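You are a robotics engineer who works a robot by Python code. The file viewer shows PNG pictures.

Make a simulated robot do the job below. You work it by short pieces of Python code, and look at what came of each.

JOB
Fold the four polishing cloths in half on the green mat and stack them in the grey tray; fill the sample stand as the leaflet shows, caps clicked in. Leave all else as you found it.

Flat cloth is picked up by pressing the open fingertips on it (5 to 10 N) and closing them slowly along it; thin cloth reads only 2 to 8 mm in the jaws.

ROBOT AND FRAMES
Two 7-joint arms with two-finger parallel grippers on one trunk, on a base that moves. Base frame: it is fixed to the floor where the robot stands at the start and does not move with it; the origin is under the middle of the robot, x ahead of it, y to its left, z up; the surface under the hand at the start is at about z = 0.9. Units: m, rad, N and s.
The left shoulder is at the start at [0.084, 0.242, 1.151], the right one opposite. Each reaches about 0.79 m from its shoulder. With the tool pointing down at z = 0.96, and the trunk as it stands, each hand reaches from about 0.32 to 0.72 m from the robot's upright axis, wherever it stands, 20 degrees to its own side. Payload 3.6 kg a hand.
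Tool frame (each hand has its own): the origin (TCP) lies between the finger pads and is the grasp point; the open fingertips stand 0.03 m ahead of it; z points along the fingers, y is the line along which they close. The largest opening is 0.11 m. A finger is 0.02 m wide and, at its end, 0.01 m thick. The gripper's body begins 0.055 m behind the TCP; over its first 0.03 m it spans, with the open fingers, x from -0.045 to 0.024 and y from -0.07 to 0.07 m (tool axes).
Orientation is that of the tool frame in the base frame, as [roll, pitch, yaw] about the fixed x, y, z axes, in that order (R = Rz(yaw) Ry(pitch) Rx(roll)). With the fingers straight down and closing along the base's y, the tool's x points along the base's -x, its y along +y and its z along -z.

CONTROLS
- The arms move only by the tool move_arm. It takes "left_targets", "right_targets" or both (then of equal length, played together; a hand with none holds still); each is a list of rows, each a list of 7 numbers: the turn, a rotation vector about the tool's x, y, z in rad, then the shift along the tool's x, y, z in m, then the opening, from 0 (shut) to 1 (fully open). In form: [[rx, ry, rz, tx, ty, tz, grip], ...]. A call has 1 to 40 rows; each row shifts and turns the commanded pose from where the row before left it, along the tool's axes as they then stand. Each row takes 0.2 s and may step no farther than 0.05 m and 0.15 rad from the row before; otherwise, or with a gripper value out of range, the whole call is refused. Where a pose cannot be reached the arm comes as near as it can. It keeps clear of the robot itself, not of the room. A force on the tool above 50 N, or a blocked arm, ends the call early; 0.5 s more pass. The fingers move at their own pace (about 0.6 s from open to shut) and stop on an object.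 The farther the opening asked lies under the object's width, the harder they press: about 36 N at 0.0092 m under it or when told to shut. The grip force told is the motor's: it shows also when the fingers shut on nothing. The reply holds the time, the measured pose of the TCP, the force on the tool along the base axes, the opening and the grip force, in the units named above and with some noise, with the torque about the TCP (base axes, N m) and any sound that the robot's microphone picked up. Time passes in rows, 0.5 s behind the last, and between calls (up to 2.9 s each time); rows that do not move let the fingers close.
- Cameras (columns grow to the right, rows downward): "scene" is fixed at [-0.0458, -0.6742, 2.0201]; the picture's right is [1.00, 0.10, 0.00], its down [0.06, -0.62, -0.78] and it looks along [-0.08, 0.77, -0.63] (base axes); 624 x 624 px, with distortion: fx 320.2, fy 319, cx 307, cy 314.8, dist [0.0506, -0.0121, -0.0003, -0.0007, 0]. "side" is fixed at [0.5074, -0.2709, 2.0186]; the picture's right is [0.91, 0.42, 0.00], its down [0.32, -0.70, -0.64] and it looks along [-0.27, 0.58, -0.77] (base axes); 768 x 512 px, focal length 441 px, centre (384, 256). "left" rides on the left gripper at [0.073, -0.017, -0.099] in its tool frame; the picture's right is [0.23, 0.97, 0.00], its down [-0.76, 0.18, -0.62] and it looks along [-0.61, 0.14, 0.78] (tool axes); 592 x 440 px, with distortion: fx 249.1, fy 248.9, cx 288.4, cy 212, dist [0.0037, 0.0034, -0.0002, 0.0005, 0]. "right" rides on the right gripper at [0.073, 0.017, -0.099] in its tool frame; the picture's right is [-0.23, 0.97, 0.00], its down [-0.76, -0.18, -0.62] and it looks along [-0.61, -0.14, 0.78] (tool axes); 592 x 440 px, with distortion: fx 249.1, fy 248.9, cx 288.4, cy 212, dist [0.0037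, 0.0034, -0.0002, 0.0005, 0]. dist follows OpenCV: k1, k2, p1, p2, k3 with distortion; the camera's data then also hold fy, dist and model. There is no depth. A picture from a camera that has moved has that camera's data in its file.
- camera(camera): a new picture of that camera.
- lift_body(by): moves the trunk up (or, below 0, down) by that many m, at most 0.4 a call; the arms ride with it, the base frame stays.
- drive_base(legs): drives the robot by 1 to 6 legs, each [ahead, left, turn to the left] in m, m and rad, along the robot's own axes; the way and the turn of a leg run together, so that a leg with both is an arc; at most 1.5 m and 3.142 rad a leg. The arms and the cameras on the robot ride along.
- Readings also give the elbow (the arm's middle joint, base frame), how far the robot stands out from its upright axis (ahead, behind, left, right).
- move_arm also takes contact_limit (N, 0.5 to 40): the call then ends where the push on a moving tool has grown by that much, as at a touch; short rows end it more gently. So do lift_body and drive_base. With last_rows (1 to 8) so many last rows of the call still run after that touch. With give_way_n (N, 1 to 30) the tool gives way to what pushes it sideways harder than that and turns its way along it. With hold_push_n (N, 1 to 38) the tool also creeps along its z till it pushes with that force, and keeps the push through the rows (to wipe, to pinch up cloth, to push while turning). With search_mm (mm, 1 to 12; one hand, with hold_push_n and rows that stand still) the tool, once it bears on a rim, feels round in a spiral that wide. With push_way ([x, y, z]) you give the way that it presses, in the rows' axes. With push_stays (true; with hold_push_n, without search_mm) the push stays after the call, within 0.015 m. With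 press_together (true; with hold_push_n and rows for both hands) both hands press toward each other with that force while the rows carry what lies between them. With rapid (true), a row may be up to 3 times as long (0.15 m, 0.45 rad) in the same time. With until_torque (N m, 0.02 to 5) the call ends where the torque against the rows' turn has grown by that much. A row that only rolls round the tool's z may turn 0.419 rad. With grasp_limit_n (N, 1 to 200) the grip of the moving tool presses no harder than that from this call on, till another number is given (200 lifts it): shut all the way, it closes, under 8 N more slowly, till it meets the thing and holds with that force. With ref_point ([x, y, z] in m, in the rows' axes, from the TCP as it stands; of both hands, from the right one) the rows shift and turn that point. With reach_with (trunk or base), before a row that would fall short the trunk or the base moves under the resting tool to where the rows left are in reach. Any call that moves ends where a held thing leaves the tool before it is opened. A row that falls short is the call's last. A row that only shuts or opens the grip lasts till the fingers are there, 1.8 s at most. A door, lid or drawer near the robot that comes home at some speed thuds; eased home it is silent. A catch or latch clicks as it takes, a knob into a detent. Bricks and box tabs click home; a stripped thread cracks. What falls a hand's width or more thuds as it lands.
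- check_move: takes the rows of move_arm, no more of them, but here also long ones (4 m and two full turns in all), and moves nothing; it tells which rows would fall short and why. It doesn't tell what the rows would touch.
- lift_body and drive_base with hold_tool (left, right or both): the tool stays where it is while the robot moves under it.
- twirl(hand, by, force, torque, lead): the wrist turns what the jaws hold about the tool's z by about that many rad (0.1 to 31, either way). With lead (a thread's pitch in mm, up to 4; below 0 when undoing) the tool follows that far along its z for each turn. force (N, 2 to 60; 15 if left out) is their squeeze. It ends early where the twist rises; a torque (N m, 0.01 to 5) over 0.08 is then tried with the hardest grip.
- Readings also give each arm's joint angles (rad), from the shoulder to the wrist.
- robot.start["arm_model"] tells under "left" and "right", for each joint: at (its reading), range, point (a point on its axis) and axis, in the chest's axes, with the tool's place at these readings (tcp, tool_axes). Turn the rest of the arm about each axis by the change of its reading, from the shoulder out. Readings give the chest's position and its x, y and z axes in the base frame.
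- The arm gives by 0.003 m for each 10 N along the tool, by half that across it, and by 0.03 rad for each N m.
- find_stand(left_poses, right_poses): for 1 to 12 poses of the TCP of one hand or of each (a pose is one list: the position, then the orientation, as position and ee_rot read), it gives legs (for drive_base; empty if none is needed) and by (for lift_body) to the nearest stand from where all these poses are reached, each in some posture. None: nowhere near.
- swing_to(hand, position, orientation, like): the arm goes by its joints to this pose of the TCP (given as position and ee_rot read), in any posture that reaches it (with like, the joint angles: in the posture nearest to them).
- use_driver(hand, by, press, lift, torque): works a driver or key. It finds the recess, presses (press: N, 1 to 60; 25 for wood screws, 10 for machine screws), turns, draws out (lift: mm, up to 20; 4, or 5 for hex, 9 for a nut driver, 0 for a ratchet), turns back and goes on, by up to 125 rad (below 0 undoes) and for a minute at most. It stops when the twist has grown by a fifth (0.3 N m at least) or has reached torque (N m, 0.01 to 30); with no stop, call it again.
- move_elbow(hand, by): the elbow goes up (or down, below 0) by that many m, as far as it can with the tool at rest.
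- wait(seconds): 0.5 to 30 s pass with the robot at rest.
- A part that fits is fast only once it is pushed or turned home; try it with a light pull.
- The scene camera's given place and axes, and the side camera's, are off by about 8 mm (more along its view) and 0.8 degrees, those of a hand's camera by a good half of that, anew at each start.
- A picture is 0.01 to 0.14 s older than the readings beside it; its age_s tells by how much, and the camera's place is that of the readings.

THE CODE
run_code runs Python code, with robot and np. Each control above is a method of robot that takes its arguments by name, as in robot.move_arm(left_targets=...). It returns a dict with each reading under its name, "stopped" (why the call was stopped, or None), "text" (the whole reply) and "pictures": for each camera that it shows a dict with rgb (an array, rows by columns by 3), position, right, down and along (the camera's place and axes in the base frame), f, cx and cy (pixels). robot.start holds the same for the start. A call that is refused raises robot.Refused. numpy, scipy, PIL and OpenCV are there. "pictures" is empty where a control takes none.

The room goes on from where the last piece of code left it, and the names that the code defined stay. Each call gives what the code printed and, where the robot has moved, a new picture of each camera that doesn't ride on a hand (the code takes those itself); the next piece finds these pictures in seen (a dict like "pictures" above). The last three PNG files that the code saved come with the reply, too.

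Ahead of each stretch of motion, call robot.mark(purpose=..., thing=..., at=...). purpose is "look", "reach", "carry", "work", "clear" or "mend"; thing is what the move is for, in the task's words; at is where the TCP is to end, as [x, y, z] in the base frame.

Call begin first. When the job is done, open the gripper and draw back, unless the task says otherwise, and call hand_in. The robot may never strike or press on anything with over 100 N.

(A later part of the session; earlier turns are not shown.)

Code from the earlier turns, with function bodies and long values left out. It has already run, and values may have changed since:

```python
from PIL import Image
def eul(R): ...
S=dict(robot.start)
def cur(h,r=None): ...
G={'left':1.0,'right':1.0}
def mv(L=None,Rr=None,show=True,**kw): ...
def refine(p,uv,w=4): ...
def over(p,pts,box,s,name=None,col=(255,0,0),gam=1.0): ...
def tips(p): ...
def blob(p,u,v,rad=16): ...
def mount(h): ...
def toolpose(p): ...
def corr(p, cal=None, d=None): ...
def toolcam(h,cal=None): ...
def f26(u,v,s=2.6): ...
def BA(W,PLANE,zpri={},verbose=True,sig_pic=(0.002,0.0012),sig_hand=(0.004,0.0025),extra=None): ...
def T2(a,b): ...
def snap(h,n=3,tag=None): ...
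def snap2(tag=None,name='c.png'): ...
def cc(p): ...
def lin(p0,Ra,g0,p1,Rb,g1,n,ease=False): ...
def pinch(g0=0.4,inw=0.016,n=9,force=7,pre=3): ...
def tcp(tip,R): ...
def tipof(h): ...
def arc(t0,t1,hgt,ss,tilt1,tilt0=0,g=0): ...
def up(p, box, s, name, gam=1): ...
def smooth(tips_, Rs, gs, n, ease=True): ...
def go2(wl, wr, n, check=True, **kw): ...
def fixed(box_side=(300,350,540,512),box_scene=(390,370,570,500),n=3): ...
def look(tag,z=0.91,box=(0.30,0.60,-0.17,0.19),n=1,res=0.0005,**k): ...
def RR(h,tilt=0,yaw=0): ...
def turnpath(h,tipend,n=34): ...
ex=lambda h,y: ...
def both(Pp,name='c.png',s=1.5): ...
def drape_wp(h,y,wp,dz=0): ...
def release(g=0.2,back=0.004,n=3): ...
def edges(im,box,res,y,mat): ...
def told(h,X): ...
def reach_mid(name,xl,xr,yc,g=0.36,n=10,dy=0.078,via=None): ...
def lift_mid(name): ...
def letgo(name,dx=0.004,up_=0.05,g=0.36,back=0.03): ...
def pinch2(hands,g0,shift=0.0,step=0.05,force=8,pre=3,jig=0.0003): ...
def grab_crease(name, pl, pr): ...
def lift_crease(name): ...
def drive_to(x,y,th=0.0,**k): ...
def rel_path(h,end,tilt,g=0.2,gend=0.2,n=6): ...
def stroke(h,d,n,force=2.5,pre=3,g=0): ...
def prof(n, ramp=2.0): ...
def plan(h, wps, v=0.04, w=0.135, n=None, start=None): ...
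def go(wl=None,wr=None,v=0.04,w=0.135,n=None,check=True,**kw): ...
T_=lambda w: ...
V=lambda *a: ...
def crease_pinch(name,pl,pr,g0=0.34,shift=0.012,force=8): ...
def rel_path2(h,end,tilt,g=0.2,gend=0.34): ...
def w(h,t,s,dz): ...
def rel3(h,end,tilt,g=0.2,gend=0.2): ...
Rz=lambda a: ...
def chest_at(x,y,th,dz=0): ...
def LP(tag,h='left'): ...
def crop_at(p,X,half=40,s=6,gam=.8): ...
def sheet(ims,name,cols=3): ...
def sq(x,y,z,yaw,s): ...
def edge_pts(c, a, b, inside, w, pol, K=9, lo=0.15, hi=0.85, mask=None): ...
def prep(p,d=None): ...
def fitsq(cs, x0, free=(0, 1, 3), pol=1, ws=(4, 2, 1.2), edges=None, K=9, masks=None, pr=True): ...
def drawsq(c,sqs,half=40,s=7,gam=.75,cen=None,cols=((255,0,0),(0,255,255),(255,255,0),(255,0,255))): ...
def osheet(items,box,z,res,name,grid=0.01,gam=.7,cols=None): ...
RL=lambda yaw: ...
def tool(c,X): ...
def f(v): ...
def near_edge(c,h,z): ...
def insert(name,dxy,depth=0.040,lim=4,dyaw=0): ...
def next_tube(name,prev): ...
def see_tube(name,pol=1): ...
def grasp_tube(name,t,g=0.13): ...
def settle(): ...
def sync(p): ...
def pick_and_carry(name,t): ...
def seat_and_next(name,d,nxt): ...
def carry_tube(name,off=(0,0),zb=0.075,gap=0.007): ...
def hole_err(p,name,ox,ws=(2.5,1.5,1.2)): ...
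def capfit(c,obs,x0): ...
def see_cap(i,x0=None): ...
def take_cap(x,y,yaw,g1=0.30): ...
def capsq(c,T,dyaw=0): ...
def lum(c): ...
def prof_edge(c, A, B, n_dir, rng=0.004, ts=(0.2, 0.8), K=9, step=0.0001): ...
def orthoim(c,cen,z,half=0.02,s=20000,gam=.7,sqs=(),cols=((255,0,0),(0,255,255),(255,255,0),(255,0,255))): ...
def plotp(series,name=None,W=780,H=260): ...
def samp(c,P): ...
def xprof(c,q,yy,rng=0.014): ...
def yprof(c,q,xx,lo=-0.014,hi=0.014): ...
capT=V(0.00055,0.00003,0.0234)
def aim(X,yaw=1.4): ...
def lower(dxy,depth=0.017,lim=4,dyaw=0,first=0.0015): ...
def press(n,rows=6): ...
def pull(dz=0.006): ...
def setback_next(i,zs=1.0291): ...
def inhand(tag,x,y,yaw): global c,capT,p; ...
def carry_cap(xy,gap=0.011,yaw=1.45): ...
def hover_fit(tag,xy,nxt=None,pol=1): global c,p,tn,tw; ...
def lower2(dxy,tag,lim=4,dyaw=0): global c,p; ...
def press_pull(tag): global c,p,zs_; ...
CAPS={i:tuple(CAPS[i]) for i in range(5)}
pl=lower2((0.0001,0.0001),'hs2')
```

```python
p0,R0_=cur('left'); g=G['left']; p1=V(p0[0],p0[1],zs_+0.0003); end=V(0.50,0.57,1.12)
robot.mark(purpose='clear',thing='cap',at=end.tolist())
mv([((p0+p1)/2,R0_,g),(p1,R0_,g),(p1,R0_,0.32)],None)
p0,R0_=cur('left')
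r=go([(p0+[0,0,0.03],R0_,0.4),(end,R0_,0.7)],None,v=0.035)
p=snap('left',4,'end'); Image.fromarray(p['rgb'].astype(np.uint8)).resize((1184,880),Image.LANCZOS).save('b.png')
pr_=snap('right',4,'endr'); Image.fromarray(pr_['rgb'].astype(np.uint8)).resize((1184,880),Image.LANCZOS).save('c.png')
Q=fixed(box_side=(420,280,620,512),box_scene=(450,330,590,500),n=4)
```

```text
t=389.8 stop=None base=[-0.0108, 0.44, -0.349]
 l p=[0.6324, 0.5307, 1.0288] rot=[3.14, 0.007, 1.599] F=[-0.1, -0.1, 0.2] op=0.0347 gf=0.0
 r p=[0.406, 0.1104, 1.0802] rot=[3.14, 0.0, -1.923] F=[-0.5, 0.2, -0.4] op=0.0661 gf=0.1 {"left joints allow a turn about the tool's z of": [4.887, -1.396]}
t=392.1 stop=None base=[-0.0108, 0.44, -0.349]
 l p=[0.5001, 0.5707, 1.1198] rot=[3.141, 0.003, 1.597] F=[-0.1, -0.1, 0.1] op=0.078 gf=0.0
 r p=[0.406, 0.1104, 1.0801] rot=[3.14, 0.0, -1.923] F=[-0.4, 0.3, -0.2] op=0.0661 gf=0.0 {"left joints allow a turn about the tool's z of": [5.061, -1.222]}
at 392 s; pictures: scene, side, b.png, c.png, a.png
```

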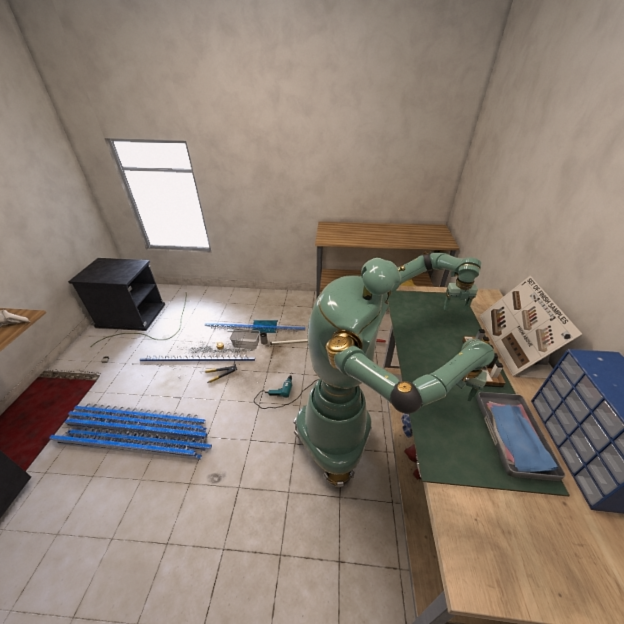

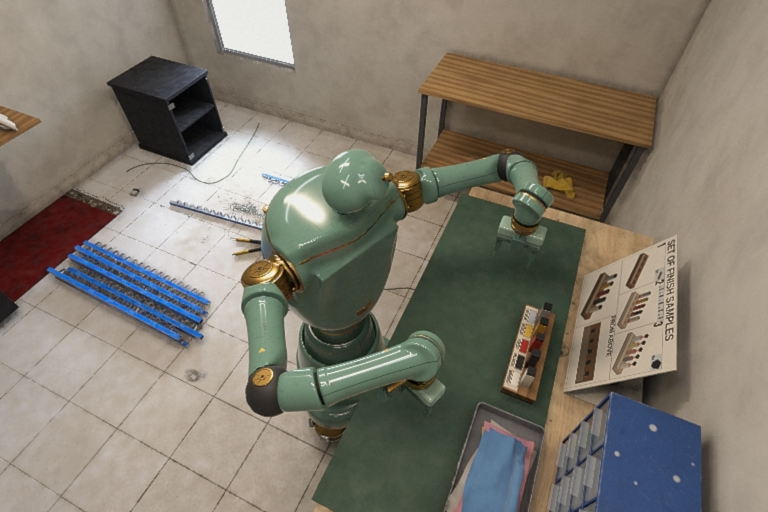

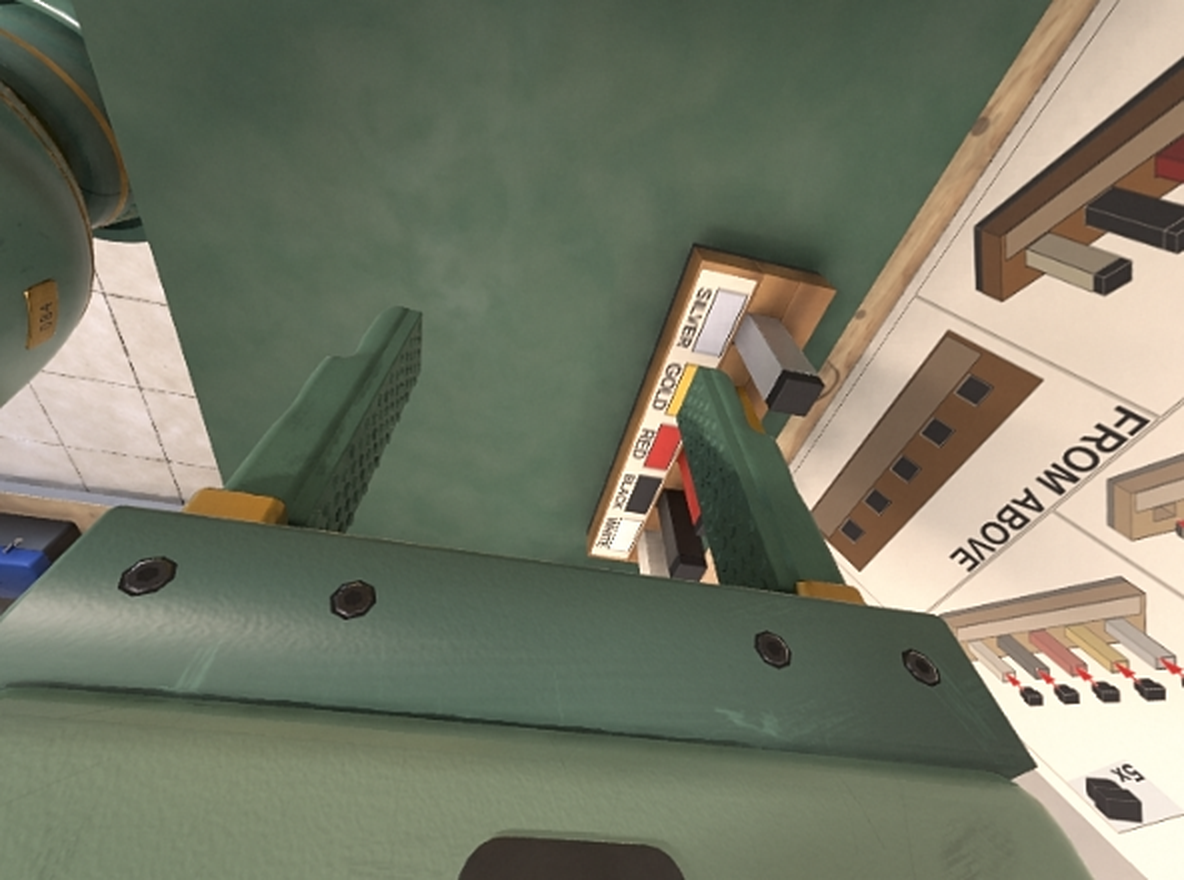

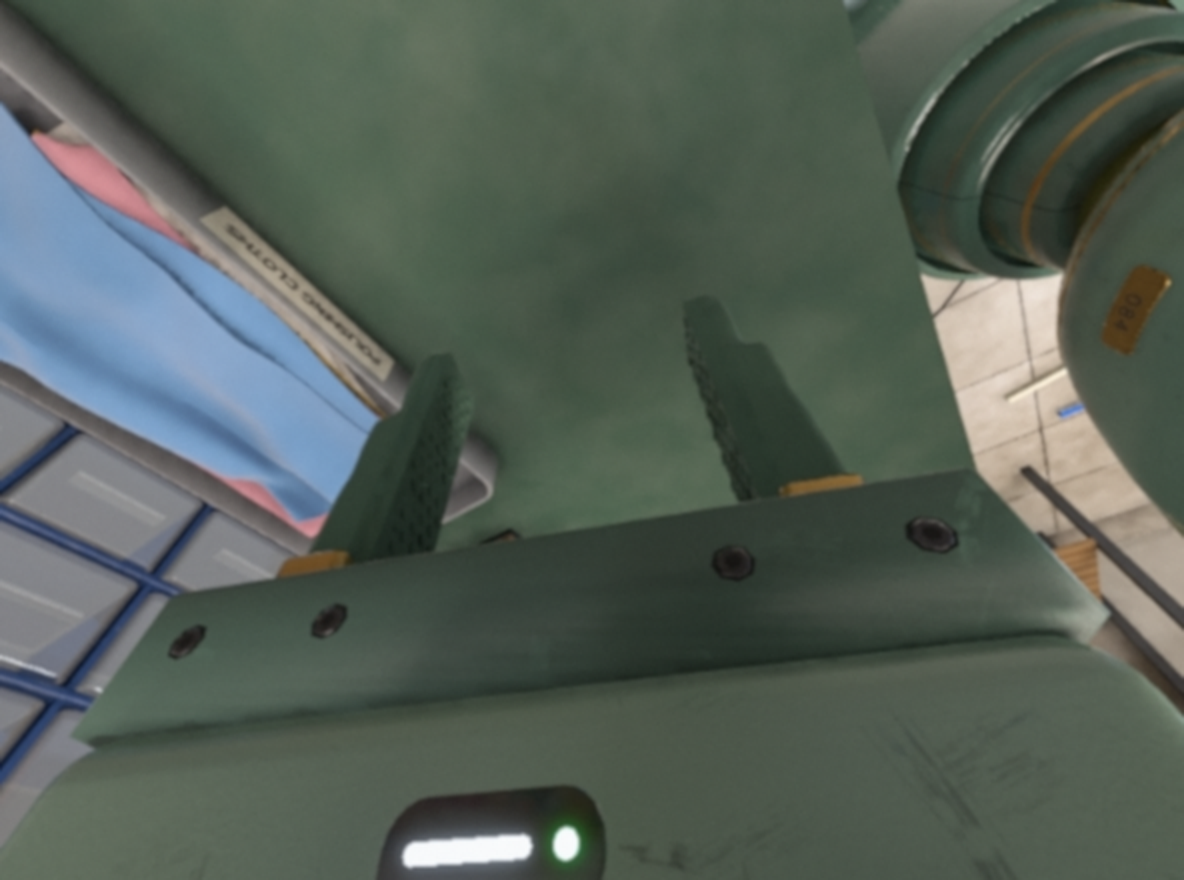

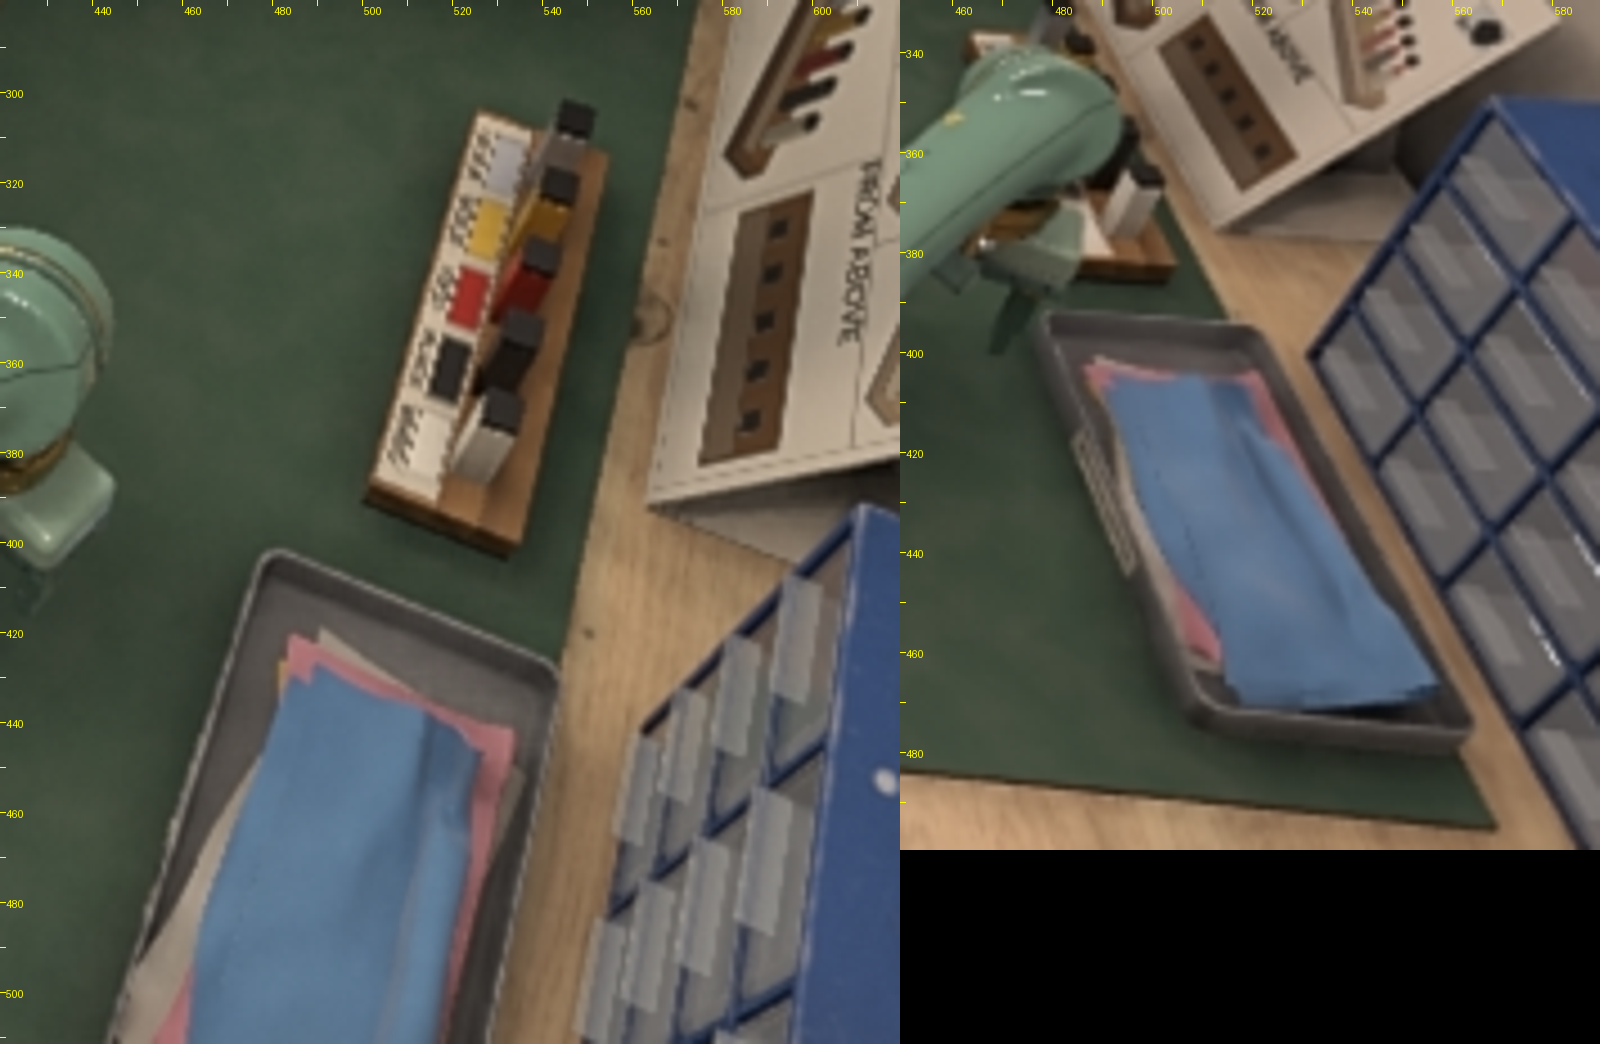

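```python
st=robot.start['pictures']
def big(a,box,s): return Image.fromarray(np.asarray(a).astype(np.uint8)).crop(box).resize((int((box[2]-box[0])*s),int((box[3]-box[1])*s)),Image.LANCZOS)
sheet([big(st['side']['rgb'],(300,40,768,512),1.7),big(Q['side']['rgb'],(300,40,768,512),1.7)],'a.png',2)
sheet([big(st['scene']['rgb'],(360,240,624,624),2.6),big(Q['scene']['rgb'],(360,240,624,624),2.6)],'b.png',2)
cs=cc(Q['side']); 
tops={'silver':(0.6308,0.5296),'gold':(0.633,0.4775),'red':(0.634,0.4267),'black':(0.6354,0.3738),'white':(0.6374,0.3216)}
drawsq(cs,[[x,y,1.0062,np.radians(1.45),0.0207] for x,y in tops.values()],50,9,gam=.7,cen=V(0.634,0.4267,0.99)).save('c.png')
```

```text
at 392 s; pictures: a.png, b.png, c.png
```

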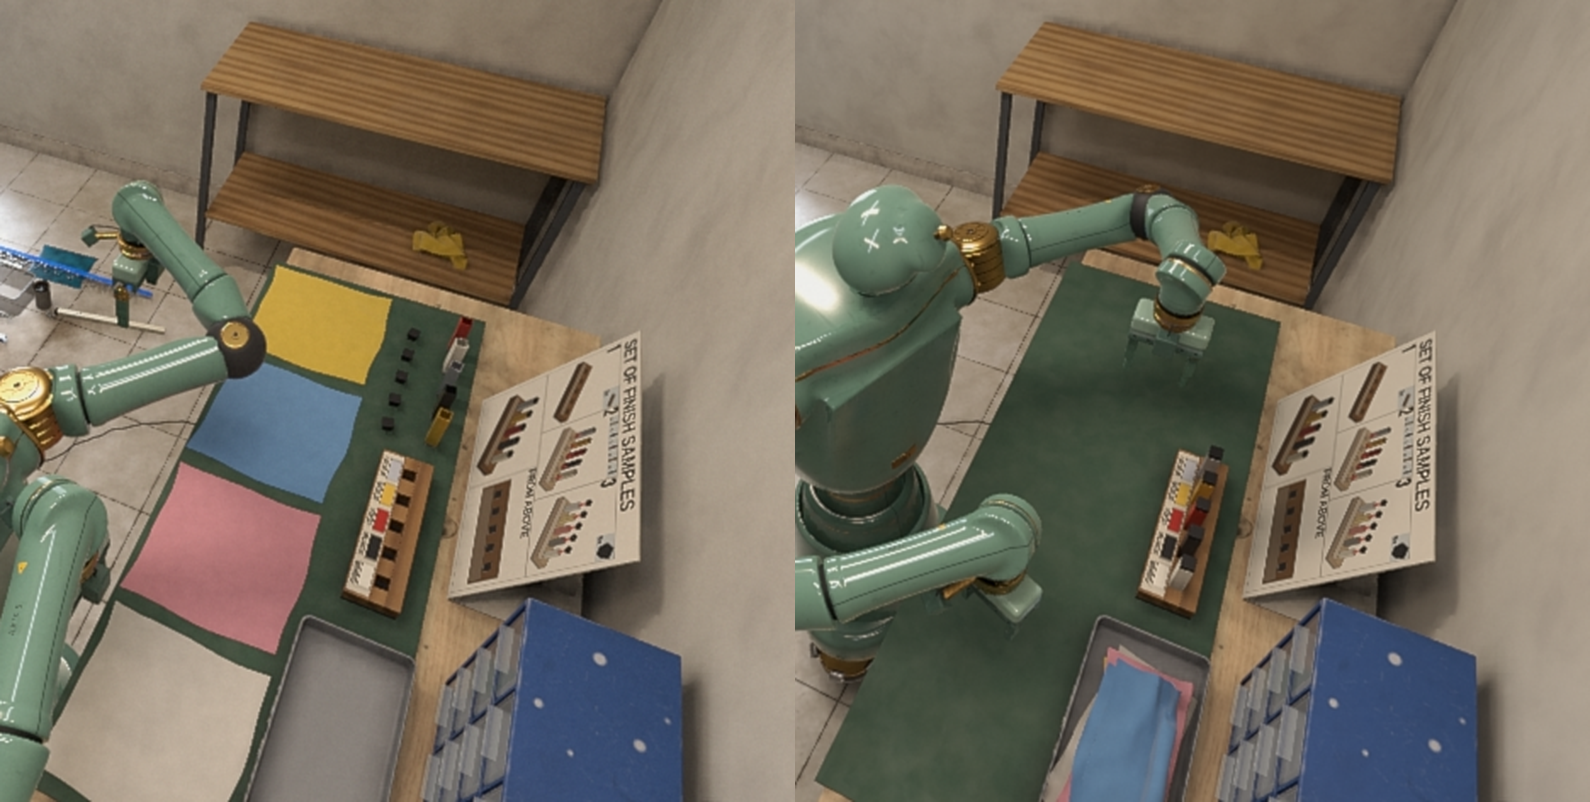

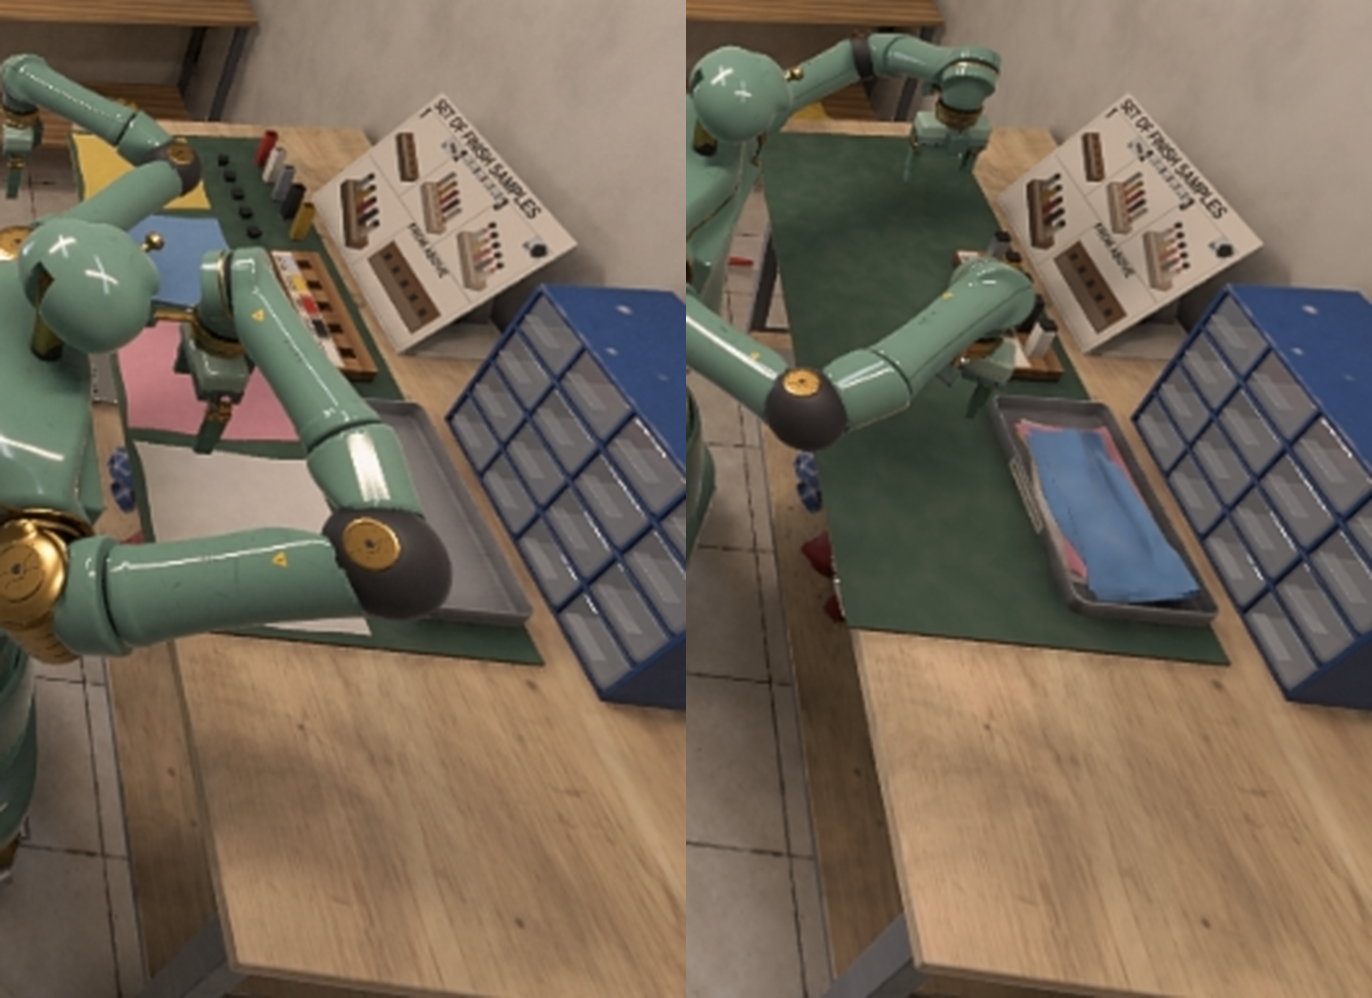

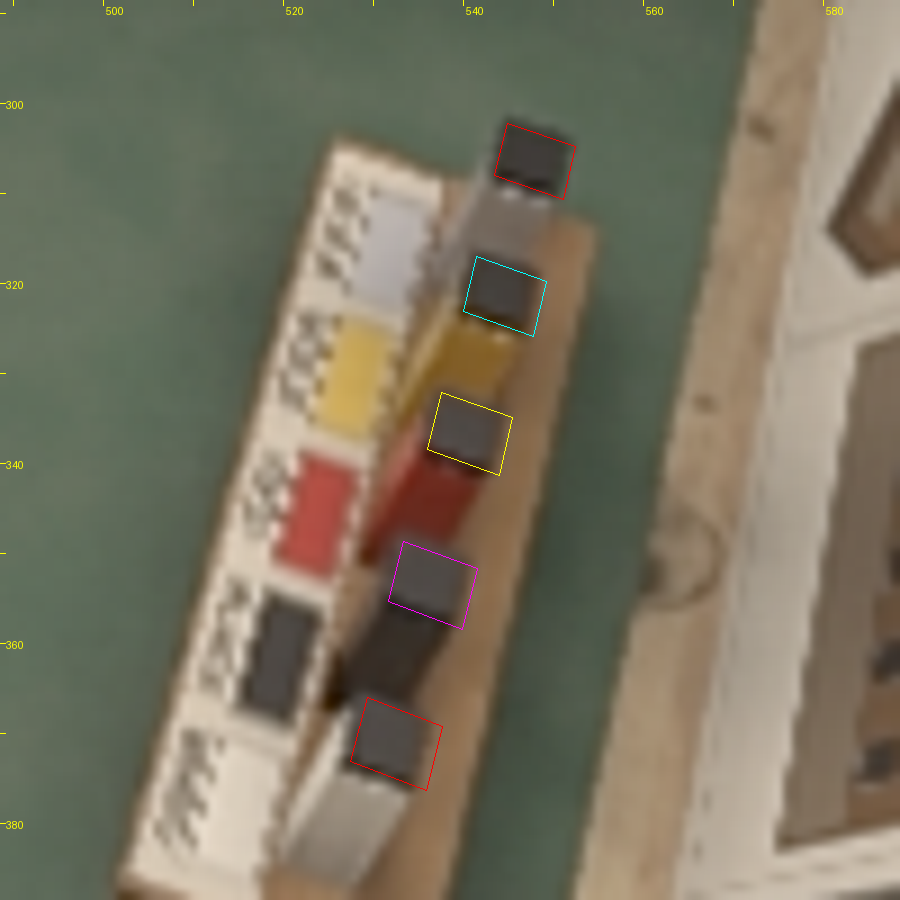

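Request:
hand_in()

```text
Handed in.
```

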